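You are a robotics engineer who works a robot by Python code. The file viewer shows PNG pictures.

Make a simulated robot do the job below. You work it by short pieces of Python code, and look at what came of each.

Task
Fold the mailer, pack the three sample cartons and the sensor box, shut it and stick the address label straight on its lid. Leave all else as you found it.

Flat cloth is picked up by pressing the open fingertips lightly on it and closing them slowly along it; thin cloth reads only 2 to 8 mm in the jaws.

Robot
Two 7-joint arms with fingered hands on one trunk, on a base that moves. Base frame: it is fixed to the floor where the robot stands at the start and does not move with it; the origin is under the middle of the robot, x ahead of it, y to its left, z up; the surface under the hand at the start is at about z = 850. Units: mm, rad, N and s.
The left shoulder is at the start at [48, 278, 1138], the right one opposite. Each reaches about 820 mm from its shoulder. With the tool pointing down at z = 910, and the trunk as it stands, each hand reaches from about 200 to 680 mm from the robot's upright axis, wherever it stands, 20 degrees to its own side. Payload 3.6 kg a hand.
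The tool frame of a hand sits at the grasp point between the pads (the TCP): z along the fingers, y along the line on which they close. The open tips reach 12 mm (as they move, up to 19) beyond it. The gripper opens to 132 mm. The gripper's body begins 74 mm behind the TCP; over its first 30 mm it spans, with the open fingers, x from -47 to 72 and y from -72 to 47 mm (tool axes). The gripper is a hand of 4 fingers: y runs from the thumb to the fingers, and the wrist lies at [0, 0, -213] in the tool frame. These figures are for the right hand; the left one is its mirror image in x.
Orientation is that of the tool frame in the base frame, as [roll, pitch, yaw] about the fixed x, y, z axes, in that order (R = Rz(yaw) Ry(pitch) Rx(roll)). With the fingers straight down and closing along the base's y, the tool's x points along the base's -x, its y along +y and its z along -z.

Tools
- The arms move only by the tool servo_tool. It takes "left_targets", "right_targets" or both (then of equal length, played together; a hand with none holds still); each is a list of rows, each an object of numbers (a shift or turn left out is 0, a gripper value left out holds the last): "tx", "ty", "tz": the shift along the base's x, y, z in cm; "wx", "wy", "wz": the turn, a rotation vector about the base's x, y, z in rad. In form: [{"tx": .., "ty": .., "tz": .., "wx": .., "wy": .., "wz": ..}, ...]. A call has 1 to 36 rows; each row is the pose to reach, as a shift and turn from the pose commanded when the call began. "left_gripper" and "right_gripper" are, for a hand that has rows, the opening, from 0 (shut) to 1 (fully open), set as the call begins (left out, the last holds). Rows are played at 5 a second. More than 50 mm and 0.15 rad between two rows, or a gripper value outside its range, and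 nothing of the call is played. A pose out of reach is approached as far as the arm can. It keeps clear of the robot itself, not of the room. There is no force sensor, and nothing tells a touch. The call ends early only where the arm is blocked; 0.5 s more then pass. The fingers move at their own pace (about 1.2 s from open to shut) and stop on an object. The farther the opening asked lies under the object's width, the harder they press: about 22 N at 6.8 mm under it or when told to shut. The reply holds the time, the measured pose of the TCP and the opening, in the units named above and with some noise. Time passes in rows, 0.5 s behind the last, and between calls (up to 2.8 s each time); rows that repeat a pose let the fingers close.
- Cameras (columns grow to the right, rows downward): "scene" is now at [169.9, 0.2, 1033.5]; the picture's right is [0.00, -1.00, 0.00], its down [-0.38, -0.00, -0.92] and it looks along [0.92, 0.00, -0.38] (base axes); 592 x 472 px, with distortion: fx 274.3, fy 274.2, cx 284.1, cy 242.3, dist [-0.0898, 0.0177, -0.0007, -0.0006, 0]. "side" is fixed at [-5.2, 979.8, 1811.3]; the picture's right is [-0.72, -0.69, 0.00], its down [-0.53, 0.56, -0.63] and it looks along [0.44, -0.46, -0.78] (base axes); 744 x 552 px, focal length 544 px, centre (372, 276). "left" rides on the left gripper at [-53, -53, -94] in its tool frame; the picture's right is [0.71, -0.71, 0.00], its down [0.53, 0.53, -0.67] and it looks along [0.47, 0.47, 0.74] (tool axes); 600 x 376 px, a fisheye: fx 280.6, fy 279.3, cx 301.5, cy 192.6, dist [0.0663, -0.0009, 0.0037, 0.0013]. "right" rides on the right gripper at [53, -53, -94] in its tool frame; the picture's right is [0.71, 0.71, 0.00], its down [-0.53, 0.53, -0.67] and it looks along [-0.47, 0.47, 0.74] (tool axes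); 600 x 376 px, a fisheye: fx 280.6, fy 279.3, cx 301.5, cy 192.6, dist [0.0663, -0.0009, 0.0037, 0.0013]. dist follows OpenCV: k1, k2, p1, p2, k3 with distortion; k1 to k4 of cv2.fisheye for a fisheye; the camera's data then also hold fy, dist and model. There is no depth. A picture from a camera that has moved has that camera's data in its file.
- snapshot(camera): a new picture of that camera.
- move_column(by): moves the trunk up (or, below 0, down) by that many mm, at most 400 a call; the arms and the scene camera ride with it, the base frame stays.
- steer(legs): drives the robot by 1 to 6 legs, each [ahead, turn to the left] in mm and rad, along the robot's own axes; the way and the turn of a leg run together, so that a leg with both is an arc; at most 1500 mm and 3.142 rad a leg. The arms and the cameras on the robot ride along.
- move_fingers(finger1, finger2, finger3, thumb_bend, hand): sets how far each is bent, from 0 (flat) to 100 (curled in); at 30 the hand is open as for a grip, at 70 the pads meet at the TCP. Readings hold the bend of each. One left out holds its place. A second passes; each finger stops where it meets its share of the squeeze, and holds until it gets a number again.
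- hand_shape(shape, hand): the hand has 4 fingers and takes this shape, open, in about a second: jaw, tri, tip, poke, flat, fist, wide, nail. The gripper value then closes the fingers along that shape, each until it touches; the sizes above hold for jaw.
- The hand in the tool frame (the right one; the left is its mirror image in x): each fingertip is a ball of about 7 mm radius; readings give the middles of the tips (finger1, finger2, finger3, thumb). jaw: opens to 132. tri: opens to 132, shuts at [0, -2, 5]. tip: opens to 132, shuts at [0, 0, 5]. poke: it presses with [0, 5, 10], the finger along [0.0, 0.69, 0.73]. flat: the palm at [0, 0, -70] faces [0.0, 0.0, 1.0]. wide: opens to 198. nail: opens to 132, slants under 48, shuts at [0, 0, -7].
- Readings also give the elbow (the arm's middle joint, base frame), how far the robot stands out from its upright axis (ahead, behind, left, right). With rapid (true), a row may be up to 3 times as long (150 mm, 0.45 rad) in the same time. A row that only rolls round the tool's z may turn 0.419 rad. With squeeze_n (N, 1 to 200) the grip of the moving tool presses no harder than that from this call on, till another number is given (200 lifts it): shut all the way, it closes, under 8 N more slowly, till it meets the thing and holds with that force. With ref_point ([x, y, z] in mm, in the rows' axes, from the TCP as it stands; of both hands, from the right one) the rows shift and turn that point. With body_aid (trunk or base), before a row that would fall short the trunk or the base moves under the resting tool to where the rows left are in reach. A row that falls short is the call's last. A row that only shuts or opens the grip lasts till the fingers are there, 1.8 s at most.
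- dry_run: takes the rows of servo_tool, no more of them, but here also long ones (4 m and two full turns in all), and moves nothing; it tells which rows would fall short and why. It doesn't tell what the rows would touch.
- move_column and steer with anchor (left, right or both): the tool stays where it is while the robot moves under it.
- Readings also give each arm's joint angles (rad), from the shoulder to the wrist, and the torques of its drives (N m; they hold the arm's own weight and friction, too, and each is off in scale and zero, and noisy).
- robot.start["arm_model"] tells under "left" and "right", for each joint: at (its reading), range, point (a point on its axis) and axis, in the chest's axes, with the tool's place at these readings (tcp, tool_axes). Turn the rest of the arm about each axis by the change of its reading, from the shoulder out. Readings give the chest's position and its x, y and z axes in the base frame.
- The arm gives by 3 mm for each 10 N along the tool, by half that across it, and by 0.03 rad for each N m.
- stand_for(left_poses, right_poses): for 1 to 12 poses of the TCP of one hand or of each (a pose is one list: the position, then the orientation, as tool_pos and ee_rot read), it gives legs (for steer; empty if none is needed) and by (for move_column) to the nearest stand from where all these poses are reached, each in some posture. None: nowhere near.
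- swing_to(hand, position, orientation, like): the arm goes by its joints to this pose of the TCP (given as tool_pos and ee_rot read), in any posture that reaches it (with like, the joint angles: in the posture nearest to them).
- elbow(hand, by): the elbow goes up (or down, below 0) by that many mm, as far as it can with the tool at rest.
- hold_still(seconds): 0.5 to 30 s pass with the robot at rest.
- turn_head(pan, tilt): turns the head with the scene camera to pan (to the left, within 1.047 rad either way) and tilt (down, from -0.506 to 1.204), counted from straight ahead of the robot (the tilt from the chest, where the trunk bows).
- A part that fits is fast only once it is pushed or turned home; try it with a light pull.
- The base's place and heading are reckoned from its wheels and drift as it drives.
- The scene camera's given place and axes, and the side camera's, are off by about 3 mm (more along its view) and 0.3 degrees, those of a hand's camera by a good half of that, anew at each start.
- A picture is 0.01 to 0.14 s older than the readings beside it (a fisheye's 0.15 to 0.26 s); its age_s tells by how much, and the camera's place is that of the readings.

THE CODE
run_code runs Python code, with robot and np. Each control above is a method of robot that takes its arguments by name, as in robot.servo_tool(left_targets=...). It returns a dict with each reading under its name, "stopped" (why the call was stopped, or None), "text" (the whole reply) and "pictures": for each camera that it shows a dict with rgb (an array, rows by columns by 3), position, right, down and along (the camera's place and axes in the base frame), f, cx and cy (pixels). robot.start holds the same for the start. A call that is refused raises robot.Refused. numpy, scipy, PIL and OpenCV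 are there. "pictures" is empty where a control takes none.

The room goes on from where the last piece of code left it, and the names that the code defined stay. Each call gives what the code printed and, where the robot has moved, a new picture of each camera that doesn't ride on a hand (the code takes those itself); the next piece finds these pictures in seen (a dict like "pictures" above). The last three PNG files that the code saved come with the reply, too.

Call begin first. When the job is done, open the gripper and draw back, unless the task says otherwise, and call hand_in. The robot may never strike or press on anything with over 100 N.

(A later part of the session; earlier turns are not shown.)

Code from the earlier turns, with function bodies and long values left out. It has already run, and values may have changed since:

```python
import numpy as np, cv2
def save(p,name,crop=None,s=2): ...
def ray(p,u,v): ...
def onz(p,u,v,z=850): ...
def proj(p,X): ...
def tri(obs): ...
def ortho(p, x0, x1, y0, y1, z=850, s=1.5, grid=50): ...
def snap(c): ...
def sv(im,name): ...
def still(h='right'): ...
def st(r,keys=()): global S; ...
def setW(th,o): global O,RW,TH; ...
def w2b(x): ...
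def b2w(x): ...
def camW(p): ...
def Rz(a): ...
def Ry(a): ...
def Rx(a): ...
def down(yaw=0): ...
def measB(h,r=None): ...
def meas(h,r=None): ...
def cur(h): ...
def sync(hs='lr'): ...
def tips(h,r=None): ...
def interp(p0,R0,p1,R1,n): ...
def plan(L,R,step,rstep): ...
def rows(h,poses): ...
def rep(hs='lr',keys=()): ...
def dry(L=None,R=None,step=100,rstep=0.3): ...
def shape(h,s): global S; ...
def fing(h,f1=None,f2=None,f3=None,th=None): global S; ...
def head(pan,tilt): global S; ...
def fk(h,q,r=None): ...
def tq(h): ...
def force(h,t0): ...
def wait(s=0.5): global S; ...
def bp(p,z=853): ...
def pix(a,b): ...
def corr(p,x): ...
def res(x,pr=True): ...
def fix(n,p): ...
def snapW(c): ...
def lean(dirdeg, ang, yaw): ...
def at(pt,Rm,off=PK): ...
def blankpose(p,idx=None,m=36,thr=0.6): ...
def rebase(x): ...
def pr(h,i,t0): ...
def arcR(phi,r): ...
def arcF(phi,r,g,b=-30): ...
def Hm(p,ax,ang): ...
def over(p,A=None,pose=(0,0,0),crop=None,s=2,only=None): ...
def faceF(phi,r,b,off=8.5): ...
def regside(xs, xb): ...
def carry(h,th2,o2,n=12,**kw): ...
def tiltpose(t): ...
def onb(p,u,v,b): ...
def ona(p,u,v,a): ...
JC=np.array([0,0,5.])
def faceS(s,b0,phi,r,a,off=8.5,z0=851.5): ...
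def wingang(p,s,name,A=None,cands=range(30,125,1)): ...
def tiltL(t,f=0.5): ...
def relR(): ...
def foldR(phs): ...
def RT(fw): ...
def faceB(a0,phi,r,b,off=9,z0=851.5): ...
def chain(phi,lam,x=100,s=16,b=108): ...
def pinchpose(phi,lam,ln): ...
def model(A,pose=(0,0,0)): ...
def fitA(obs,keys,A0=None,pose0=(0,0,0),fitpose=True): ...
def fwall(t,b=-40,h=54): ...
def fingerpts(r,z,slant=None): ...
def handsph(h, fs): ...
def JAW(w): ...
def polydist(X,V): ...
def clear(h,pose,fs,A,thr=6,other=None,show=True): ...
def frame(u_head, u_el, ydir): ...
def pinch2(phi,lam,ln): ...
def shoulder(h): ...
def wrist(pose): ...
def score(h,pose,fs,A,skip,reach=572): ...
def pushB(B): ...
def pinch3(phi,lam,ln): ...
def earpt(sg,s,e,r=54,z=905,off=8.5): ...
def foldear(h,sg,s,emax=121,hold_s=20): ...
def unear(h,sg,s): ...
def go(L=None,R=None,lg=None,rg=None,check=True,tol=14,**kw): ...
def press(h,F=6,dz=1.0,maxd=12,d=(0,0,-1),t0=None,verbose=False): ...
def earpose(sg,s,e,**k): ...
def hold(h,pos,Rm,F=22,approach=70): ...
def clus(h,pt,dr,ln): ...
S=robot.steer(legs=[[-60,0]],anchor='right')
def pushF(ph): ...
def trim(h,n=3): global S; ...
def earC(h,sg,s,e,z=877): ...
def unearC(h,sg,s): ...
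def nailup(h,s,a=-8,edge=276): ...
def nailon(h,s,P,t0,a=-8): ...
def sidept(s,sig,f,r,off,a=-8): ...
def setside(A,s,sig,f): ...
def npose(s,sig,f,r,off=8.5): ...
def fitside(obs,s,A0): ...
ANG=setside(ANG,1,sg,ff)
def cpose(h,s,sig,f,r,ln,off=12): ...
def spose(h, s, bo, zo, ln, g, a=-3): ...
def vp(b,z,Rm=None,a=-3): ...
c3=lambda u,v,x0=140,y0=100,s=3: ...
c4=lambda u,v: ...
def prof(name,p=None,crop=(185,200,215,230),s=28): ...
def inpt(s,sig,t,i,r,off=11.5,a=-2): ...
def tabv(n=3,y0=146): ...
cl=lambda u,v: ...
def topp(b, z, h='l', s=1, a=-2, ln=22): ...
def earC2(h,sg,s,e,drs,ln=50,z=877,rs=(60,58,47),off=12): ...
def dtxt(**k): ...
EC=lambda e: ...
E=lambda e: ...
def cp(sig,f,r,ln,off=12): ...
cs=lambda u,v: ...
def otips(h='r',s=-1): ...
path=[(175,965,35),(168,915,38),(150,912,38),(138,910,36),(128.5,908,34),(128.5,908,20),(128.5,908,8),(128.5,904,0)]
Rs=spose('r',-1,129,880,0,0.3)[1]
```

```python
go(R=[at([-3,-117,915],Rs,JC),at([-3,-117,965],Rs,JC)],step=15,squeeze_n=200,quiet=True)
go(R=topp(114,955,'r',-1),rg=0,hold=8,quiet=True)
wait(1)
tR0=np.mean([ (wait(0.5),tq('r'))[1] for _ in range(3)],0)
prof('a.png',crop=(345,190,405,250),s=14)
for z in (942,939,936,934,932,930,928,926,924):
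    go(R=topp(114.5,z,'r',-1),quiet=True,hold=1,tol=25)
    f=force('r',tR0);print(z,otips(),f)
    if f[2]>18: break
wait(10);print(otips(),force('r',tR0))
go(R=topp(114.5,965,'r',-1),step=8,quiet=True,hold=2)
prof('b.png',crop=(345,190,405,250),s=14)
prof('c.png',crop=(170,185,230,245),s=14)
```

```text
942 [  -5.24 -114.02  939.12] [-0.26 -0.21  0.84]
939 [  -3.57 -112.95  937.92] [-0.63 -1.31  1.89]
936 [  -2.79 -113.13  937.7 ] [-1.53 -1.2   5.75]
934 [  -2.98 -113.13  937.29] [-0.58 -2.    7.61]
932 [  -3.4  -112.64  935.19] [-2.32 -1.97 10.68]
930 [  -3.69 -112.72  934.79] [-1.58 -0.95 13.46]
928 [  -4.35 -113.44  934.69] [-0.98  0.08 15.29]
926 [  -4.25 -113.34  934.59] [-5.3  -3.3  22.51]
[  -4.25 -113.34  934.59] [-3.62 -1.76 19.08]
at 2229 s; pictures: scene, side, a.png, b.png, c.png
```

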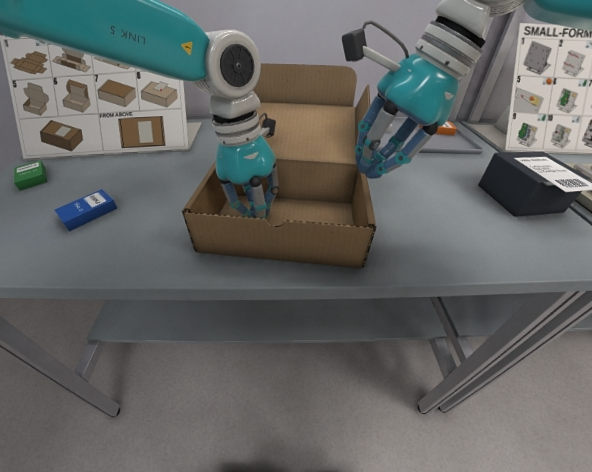

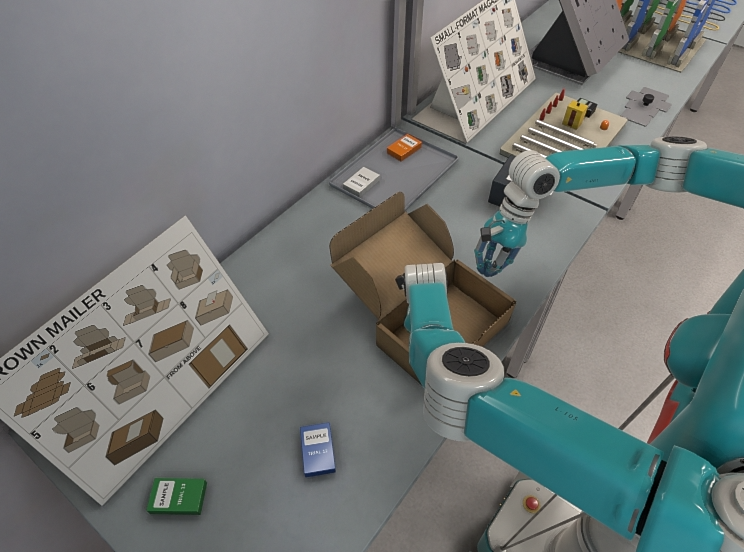

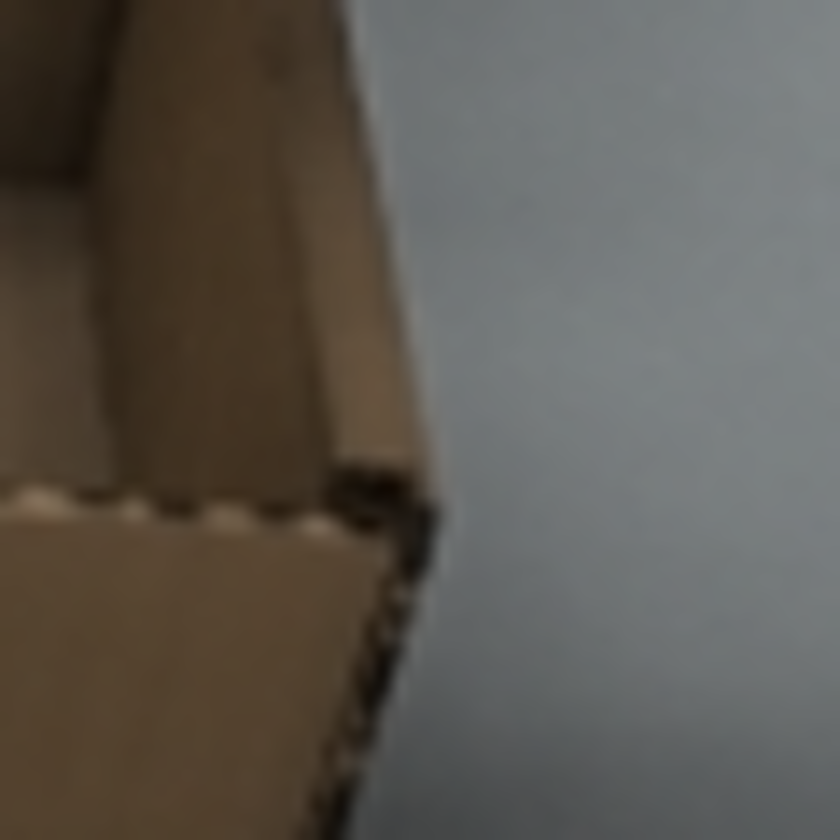

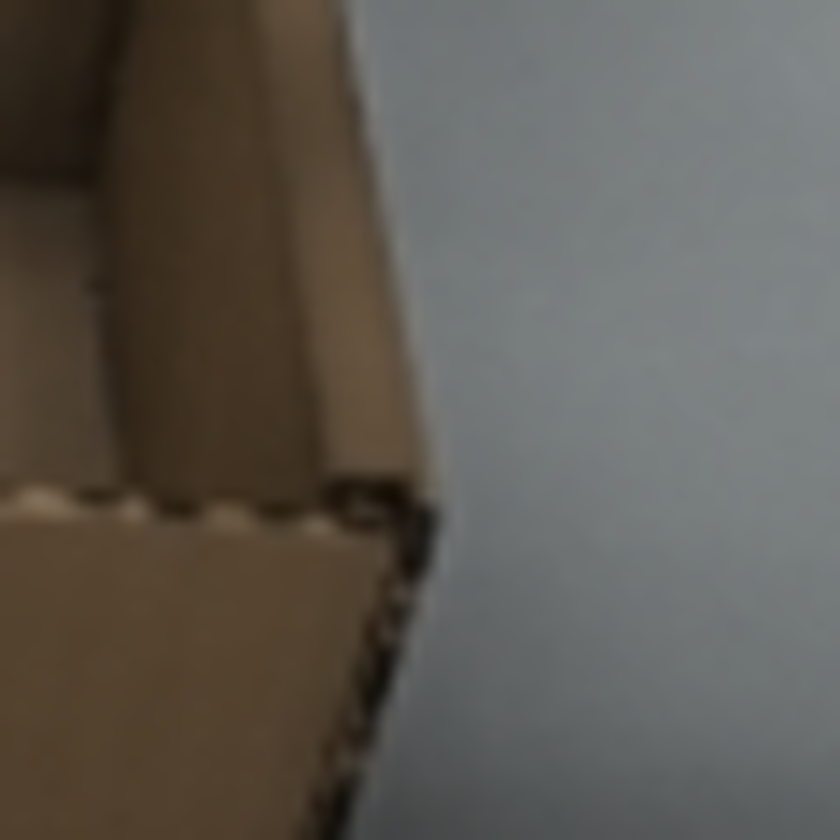

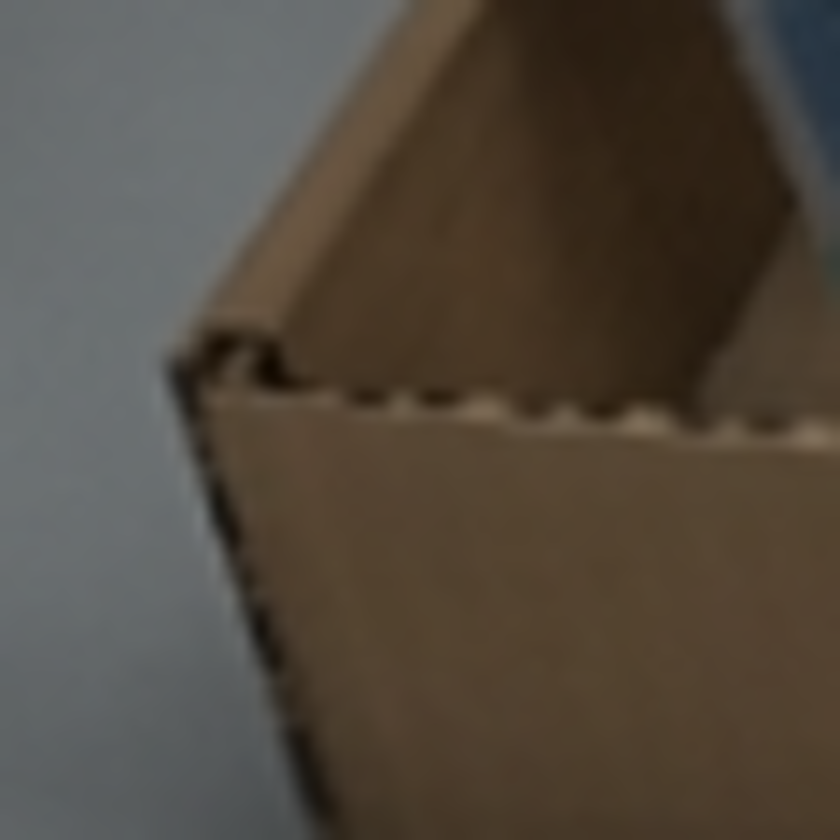

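```python
ANG.update(sR=90,tR=90,iR=90)
go(R=topp(200,1040,'r',-1,a=-40),quiet=True,hold=2)
p=snapW('scene');ps=snapW('side')
sv(over(p,ANG,crop=(170,50,400,280),s=4,only=['F','B','lid','tuck','wL','wR','sR']),'a.png')
sv(over(ps,ANG,crop=(320,180,530,400),s=4,only=['F','B','lid','tuck','wL','wR','sR']),'b.png')
```

```text
at 2230 s; pictures: scene, side, a.png, b.png
```

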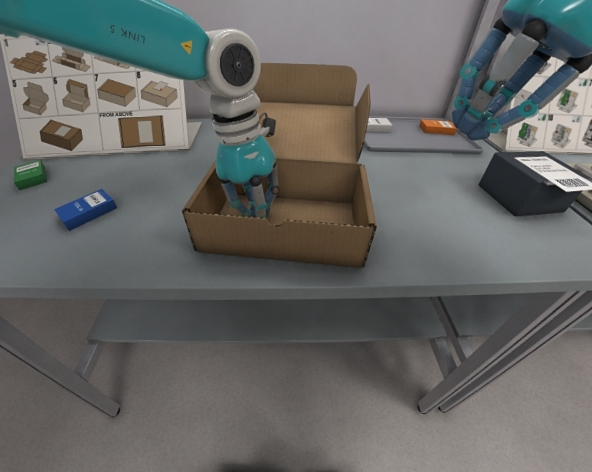

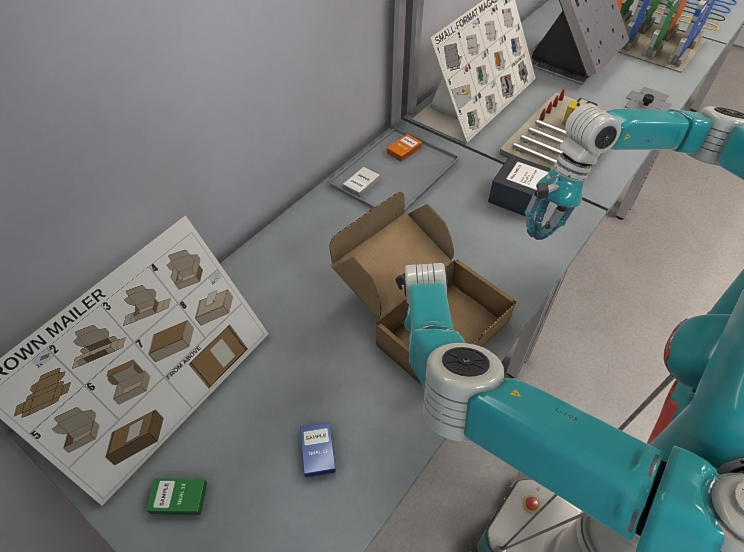

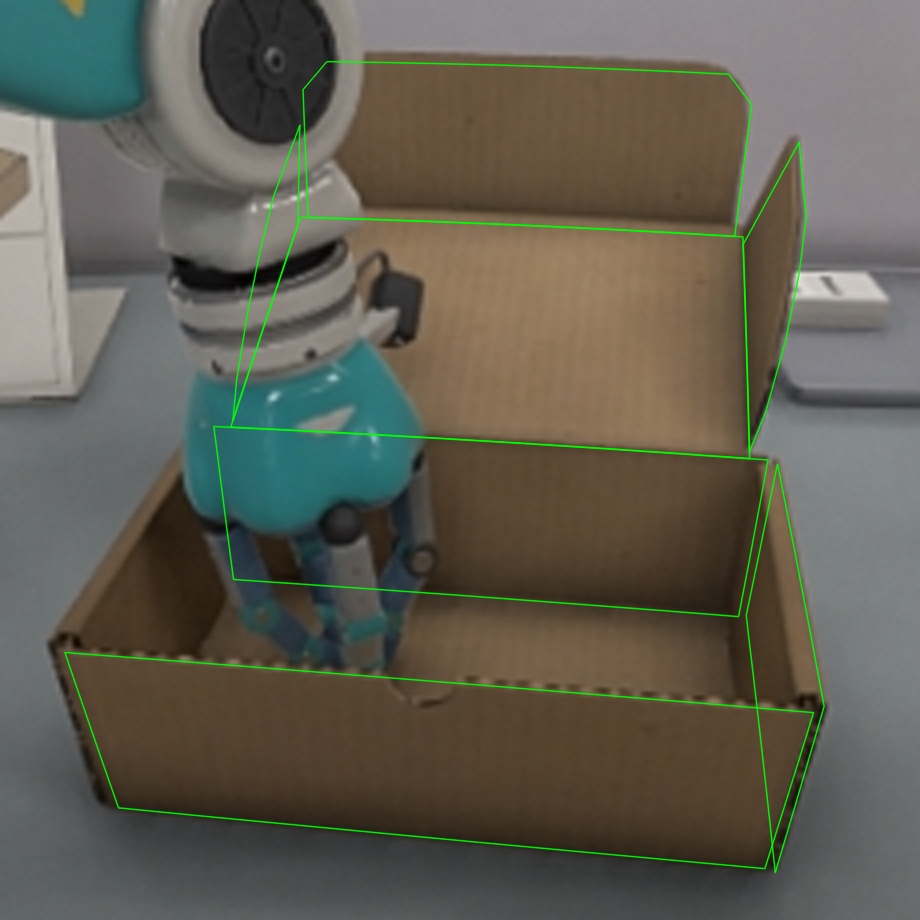

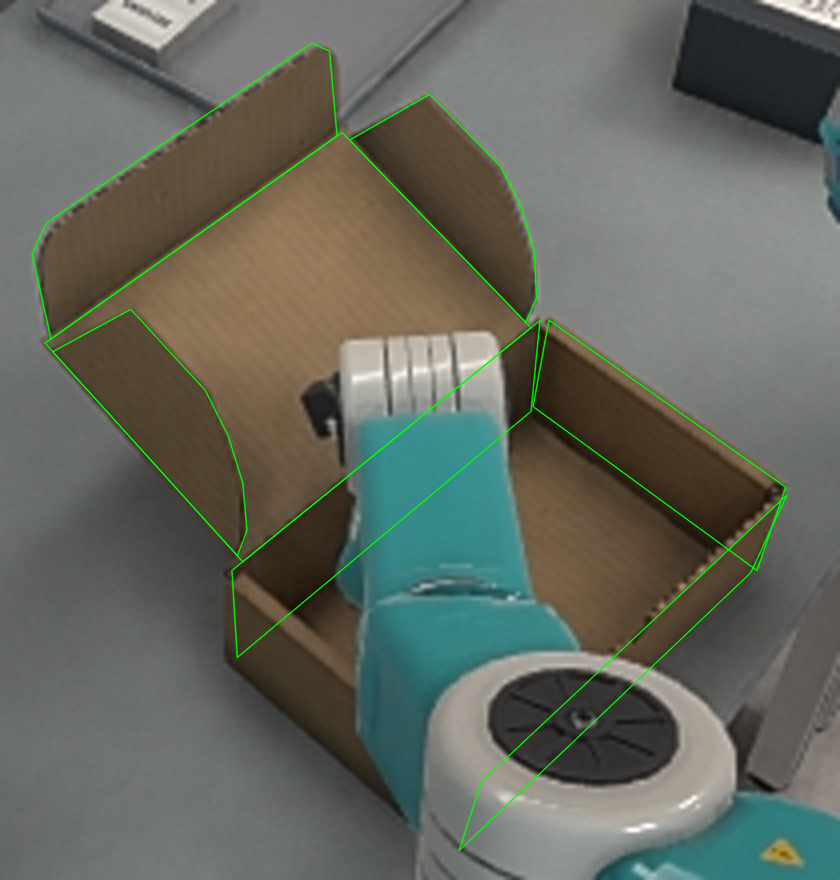

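```python
def lidfr(A):
    e=np.radians(A['B']+A['lid']);H=np.array([76.5+74.5*np.cos(np.radians(A['B'])),0,851.5+74.5*np.sin(np.radians(A['B']))])
    return H,np.array([np.cos(e),0,np.sin(e)]),np.array([-np.sin(e),0,np.cos(e)])
def wingpt(s,w,r,sl,off,A=None):
    H,u,n=lidfr(A or ANG);w=np.radians(w);o=np.array([0,s,0.])
    return H+sl*u+109*o+r*(np.cos(w)*o+np.sin(w)*n)+off*(np.sin(w)*o-np.cos(w)*n)
wp=[clus('r',wingpt(-1,w,50,72,off),90,48) for w,off in((80,40),(80,14),(90,11.5),(100,11),(110,10.5),(120,10))]
for q,w in zip(wp,(80,80,90,100,110,120)):
    A=dict(ANG);A['wR']=w;print(q[0],end='');clear('r',q,JAW(0),A,6,other=('l',cur('l'),JAW(0)))
print(dtxt(R=wp))
go(R=wp[:2],step=20,hold=1)
go(R=wp[2:],step=5,hold=2)
p=snapW('scene');ps=snapW('side')
A=dict(ANG);A['wR']=120
sv(over(p,A,crop=(270,50,420,200),s=6,only=['B','lid','tuck','wL','wR']),'a.png')
sv(over(ps,A,crop=(320,170,500,330),s=5,only=['B','lid','tuck','wL','wR']),'b.png')
```

```text
[ 136.93 -160.79  991.47]    {}
[ 135.55 -135.19  995.77]    {'thtip/wR': 0.4, 'f1tip/wR': 1.4, 'th/wR': 1.7, 'f1/wR': 2.4}
[ 134.58 -124.22  998.81]    {'thtip/wR': -0.3, 'f1tip/wR': -0.3, 'f1/wR': 2.2, 'th/wR': 2.9}
[ 134.22 -114.87  999.9 ]    {'f1tip/wR': -0.4, 'thtip/wR': 0.1, 'f1/wR': 4.0, 'f2tip/wR': 4.9, 'f3tip/wR': 5.4, 'th/wR': 5.8}
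[ 134.4  -105.48  999.36]    {'f1tip/wR': -0.4, 'thtip/wR': 0.6, 'f2tip/wR': 3.4, 'f3tip/wR': 4.4, 'f1/wR': 5.7}
[135.1  -96.38 997.19]    {'f1tip/wR': -0.4, 'thtip/wR': 1.1, 'f2tip/wR': 1.9, 'f3tip/wR': 3.4}
every row is in reach
  r [ 135.1 -134.7  995.5] err [-0.5  0.5 -0.3] rerr [-0.2 -0.1  0.1] w 0.0 q [ 1.06  0.49 -0.64  0.75 -1.42  1.27 -2.08]
  r [133.6 -99.1 997.4] err [-1.5 -2.7  0.2] rerr [-0.2 -0.1 -0. ] w 0.0 q [ 1.09  0.43 -0.67  0.72 -1.44  1.23 -2.05]
at 2235 s; pictures: scene, side, a.png, b.png
```

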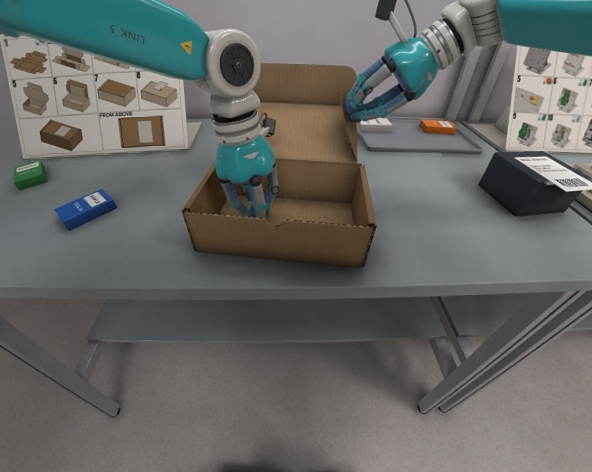

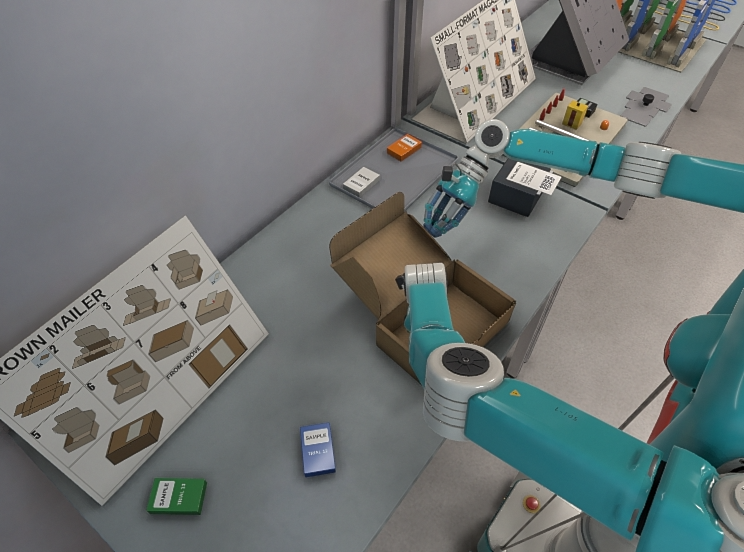

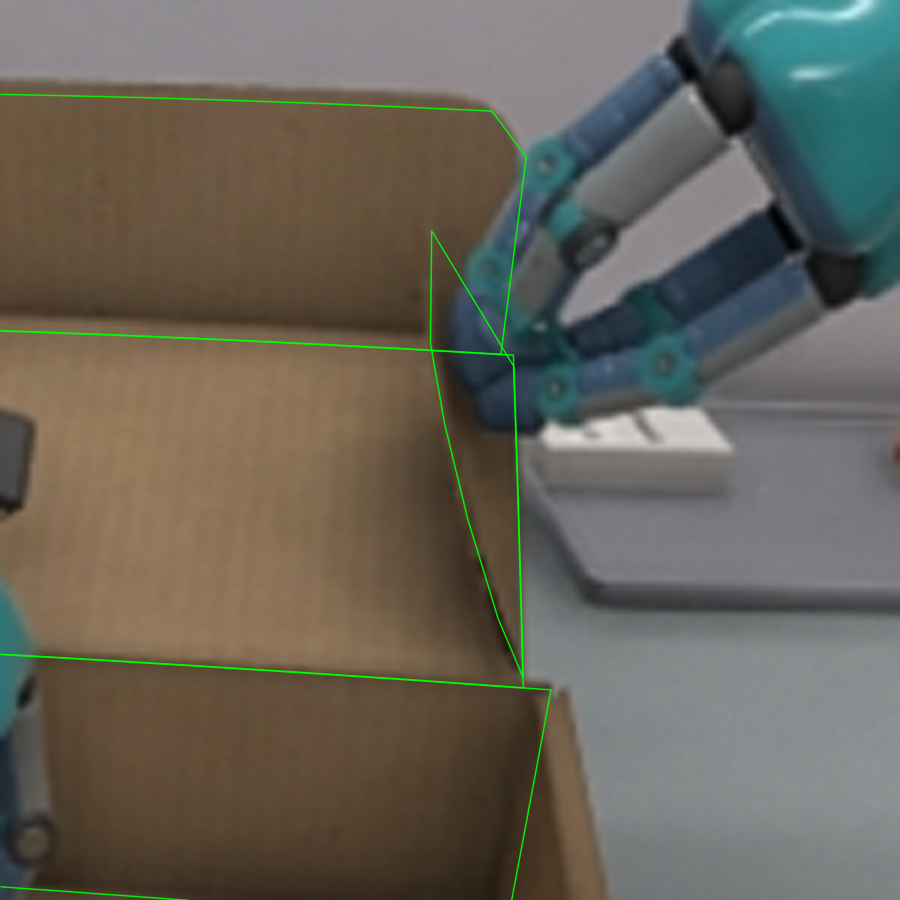

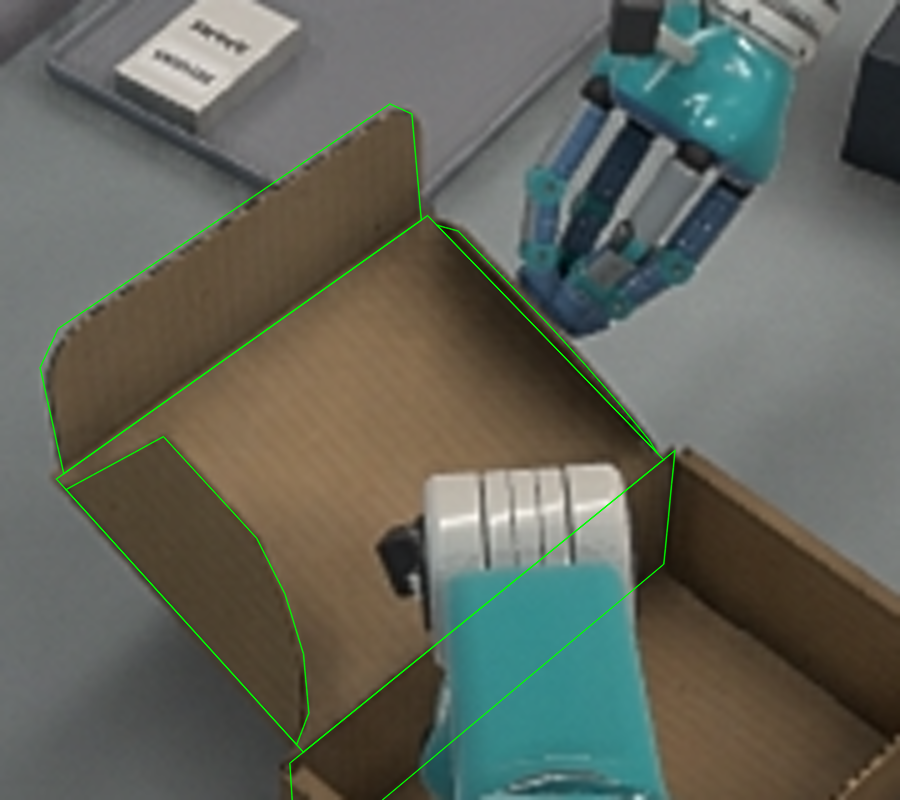

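```python
go(R=clus('r',wingpt(-1,124,50,72,10),90,48),step=3,hold=1)
wait(25)
go(R=[wp[3],wp[1],wp[0],clus('r',[60,-220,1060],90,30)],step=14,hold=1,quiet=True)
p=snapW('scene');ps=snapW('side')
A=dict(ANG);A['wR']=96
sv(over(p,A,crop=(270,50,420,200),s=6,only=['B','lid','tuck','wL','wR']),'a.png')
sv(over(ps,A,crop=(320,170,500,330),s=5,only=['B','lid','tuck','wL','wR']),'b.png')
save(ps,'c.png',crop=(320,110,470,230),s=7)
```

```text
r [134.7 -95.1 996.5] err [-0.8 -2.1  0.5] rerr [-0.2 -0.1 -0. ] w 0.0 q [ 1.1   0.42 -0.67  0.7  -1.44  1.23 -2.05]
at 2265 s; pictures: scene, side, a.png, b.png, c.png
```

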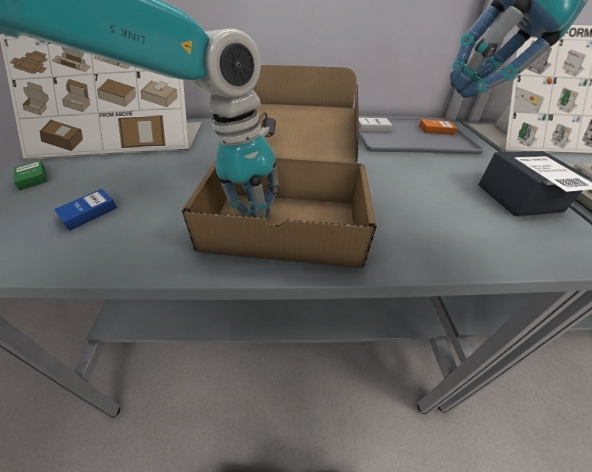

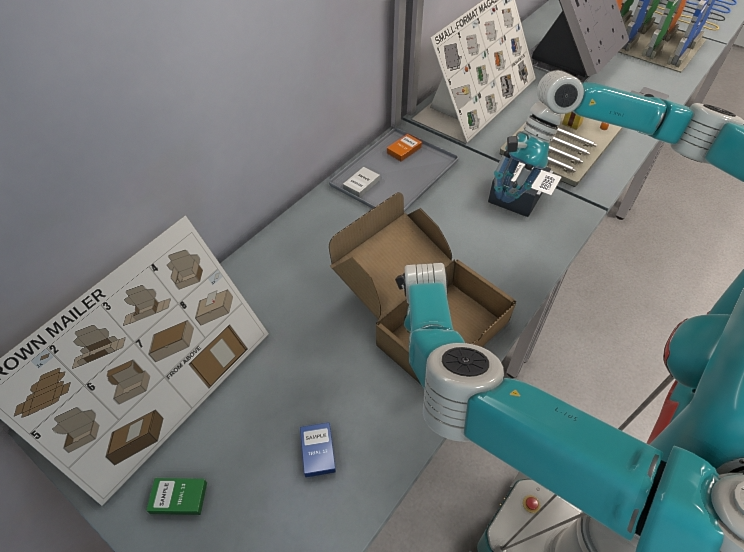

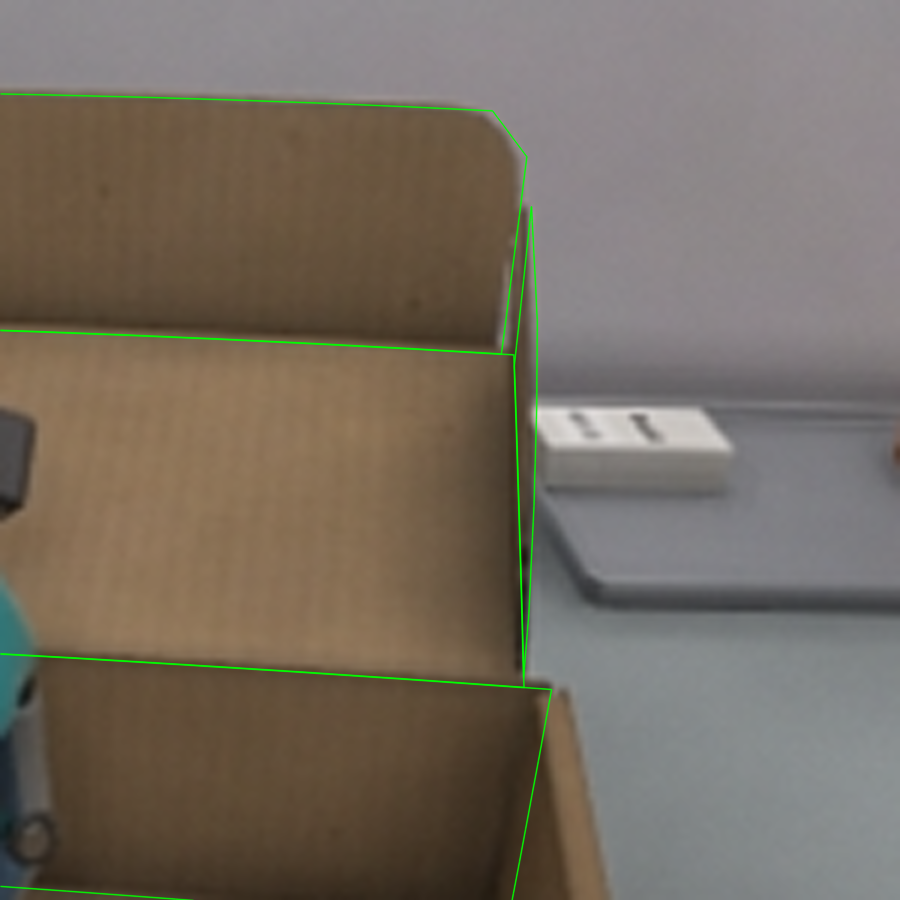

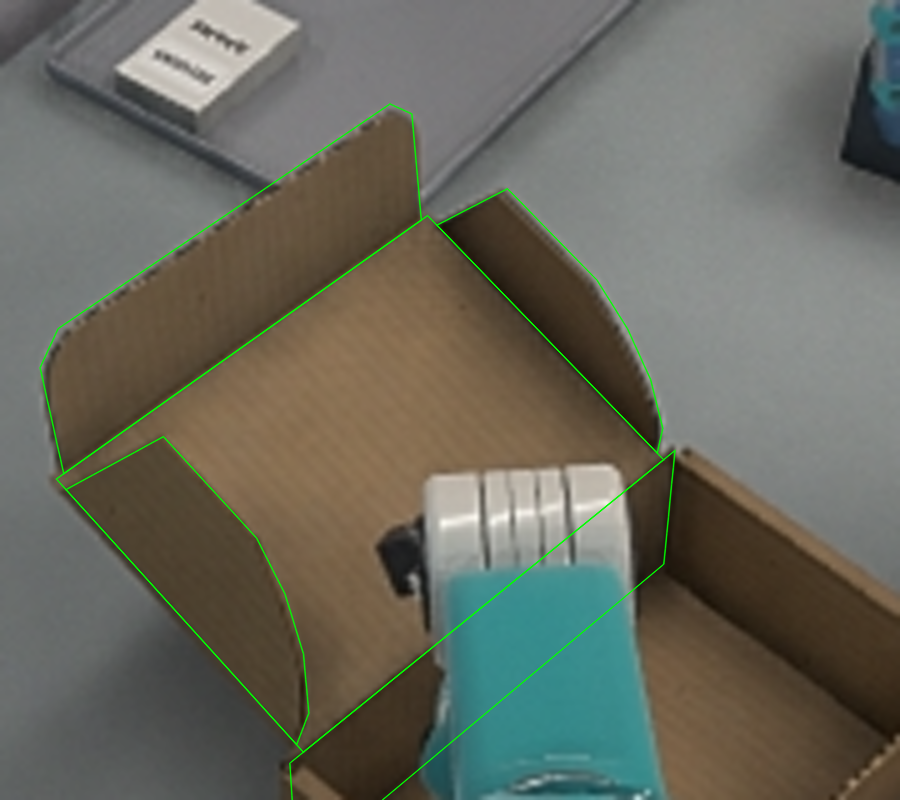

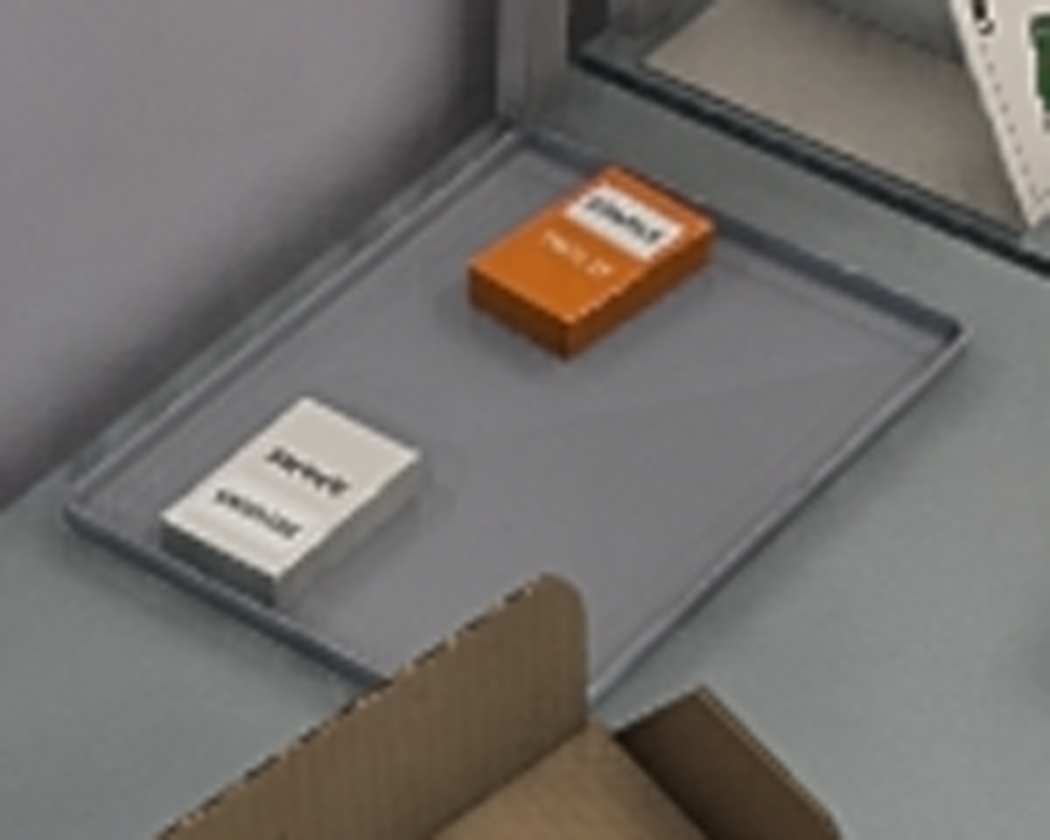

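```python
ANG['wR']=97
pl,Rl=cur('l')
go(L=[(pl+[0,0,15],Rl),(pl+[0,0,60],Rl),(pl+[-10,0,150],Rl)],step=15,quiet=True)
go(L=([-10,230,1060],down(45)),lg=0.8,step=25,hold=2)
head(0.75,0.75);p1=snapW('scene');save(p1,'a.png')
head(-0.6,0.6);p2=snapW('scene');save(p2,'b.png')
head(0.3,0.75)
ps=snapW('side');save(ps,'c.png')
```

```text
l [  -6.6  232.1 1060.1] err [3.4 2.1 0.1] rerr [ 0.1 -0.   0.2] w 104.1 q [ 1.6   0.91 -1.59  1.46 -1.36  1.35 -0.08]
at 2275 s; pictures: scene, side, a.png, b.png, c.png
```

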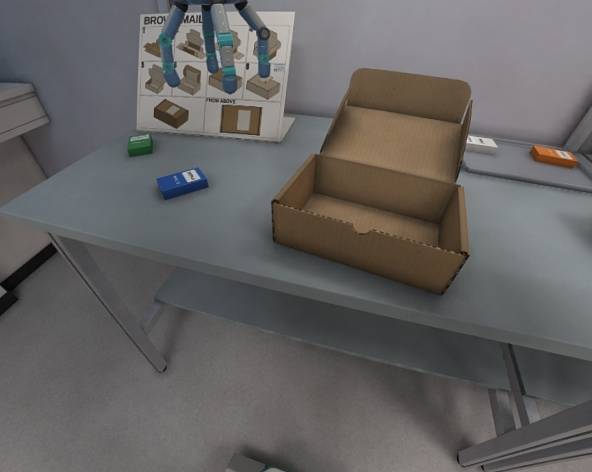

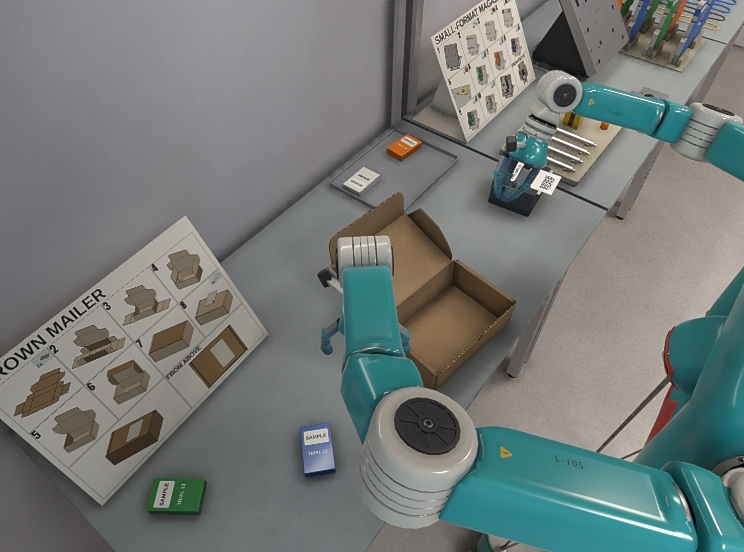

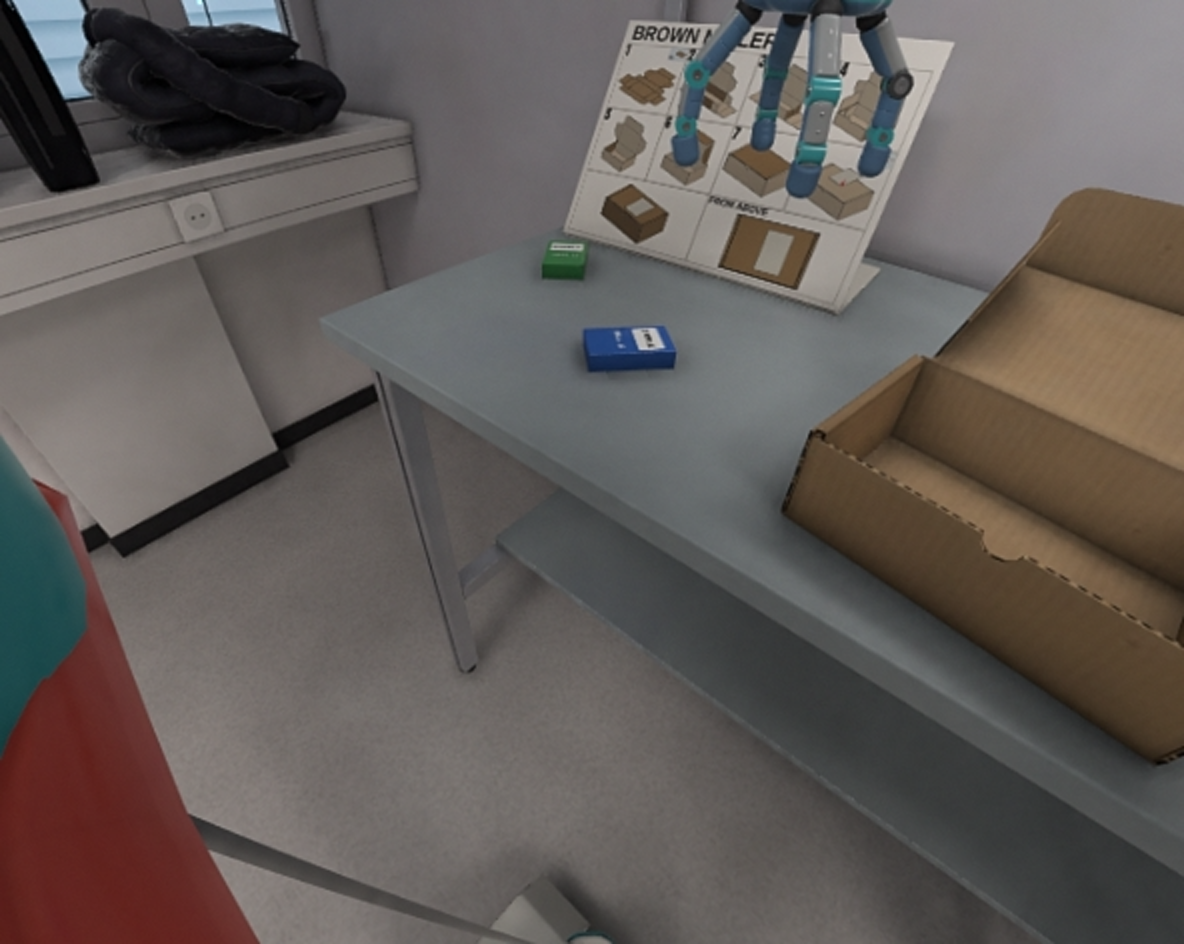

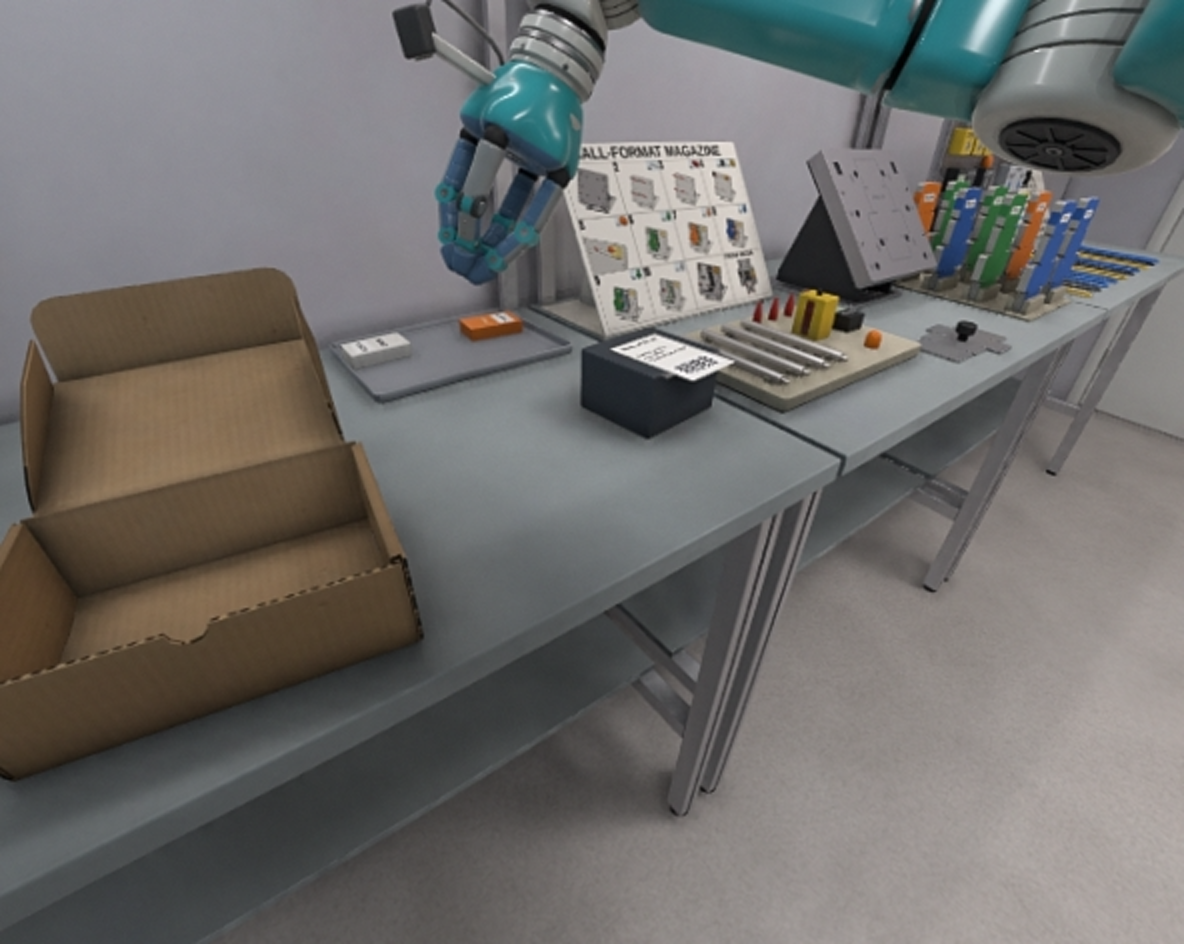

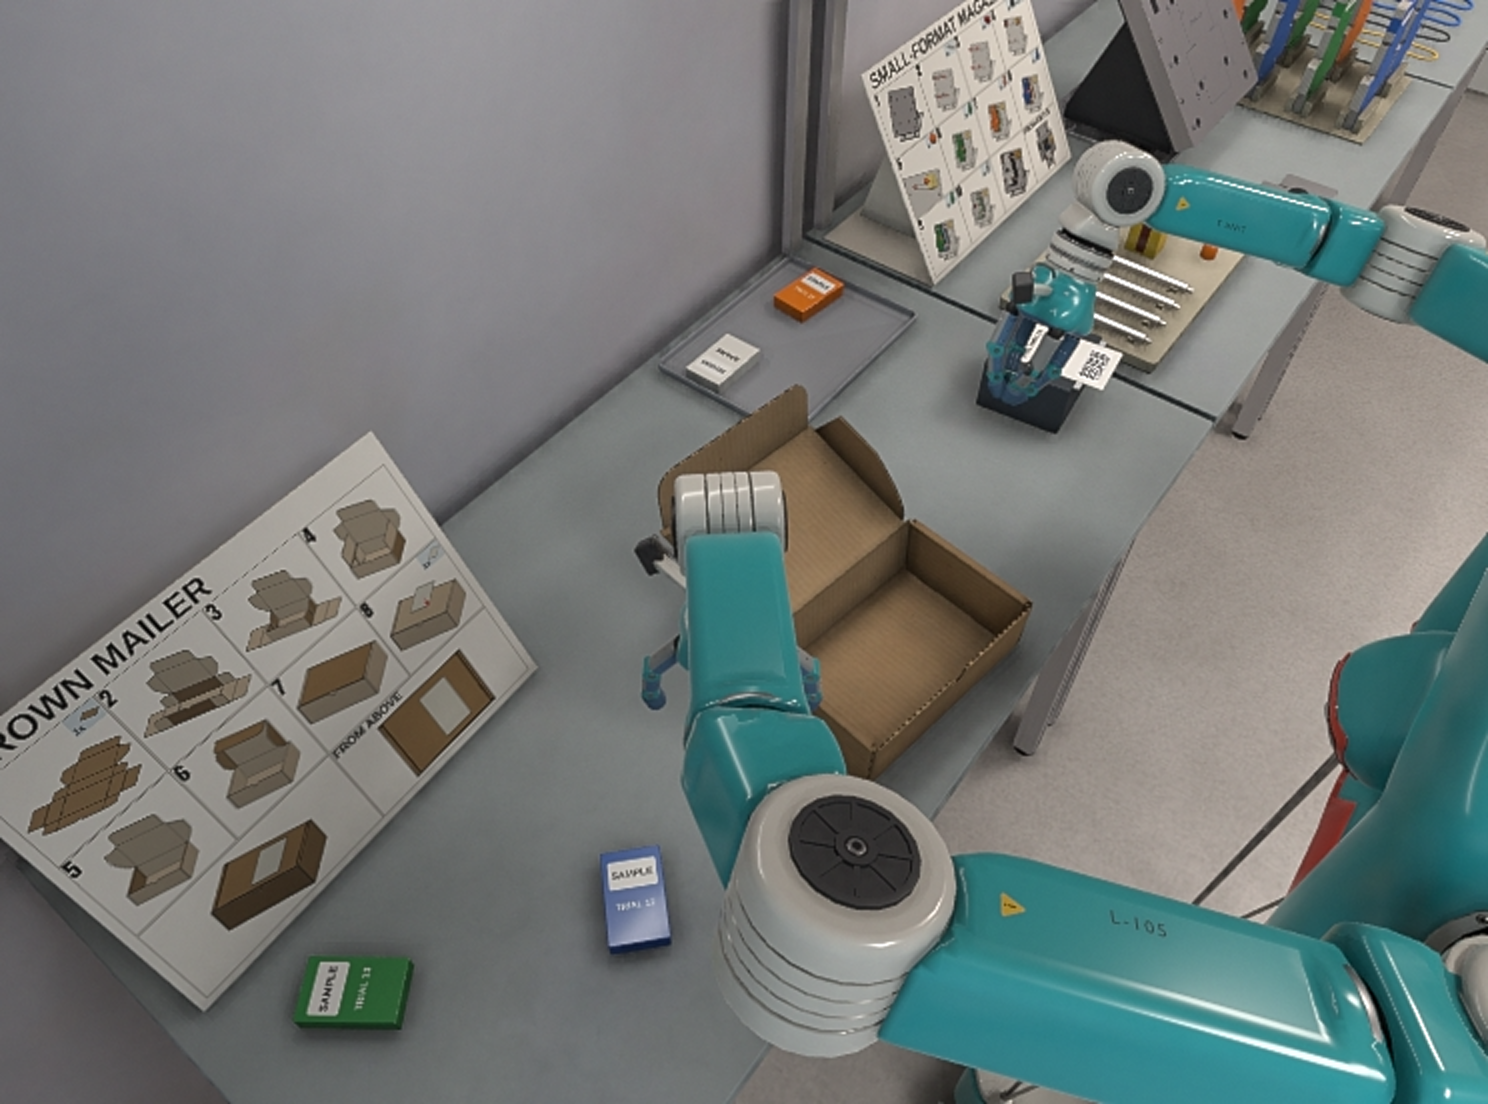

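```python
save(ps,'a.png',crop=(290,410,350,490),s=12)
save(p1,'b.png',crop=(260,110,350,195),s=11)
im=np.hstack([ortho(ps,-70,190,280,640,z=872,s=2.2,grid=50),ortho(p1,-70,190,280,640,z=872,s=2.2,grid=50)])
sv(im,'c.png')
print(shoulder('l'),shoulder('r'))
```

```text
[-494.48  211.9  1283.9 ] [-427.27 -340.5  1272.79]
at 2275 s; pictures: a.png, b.png, c.png
```

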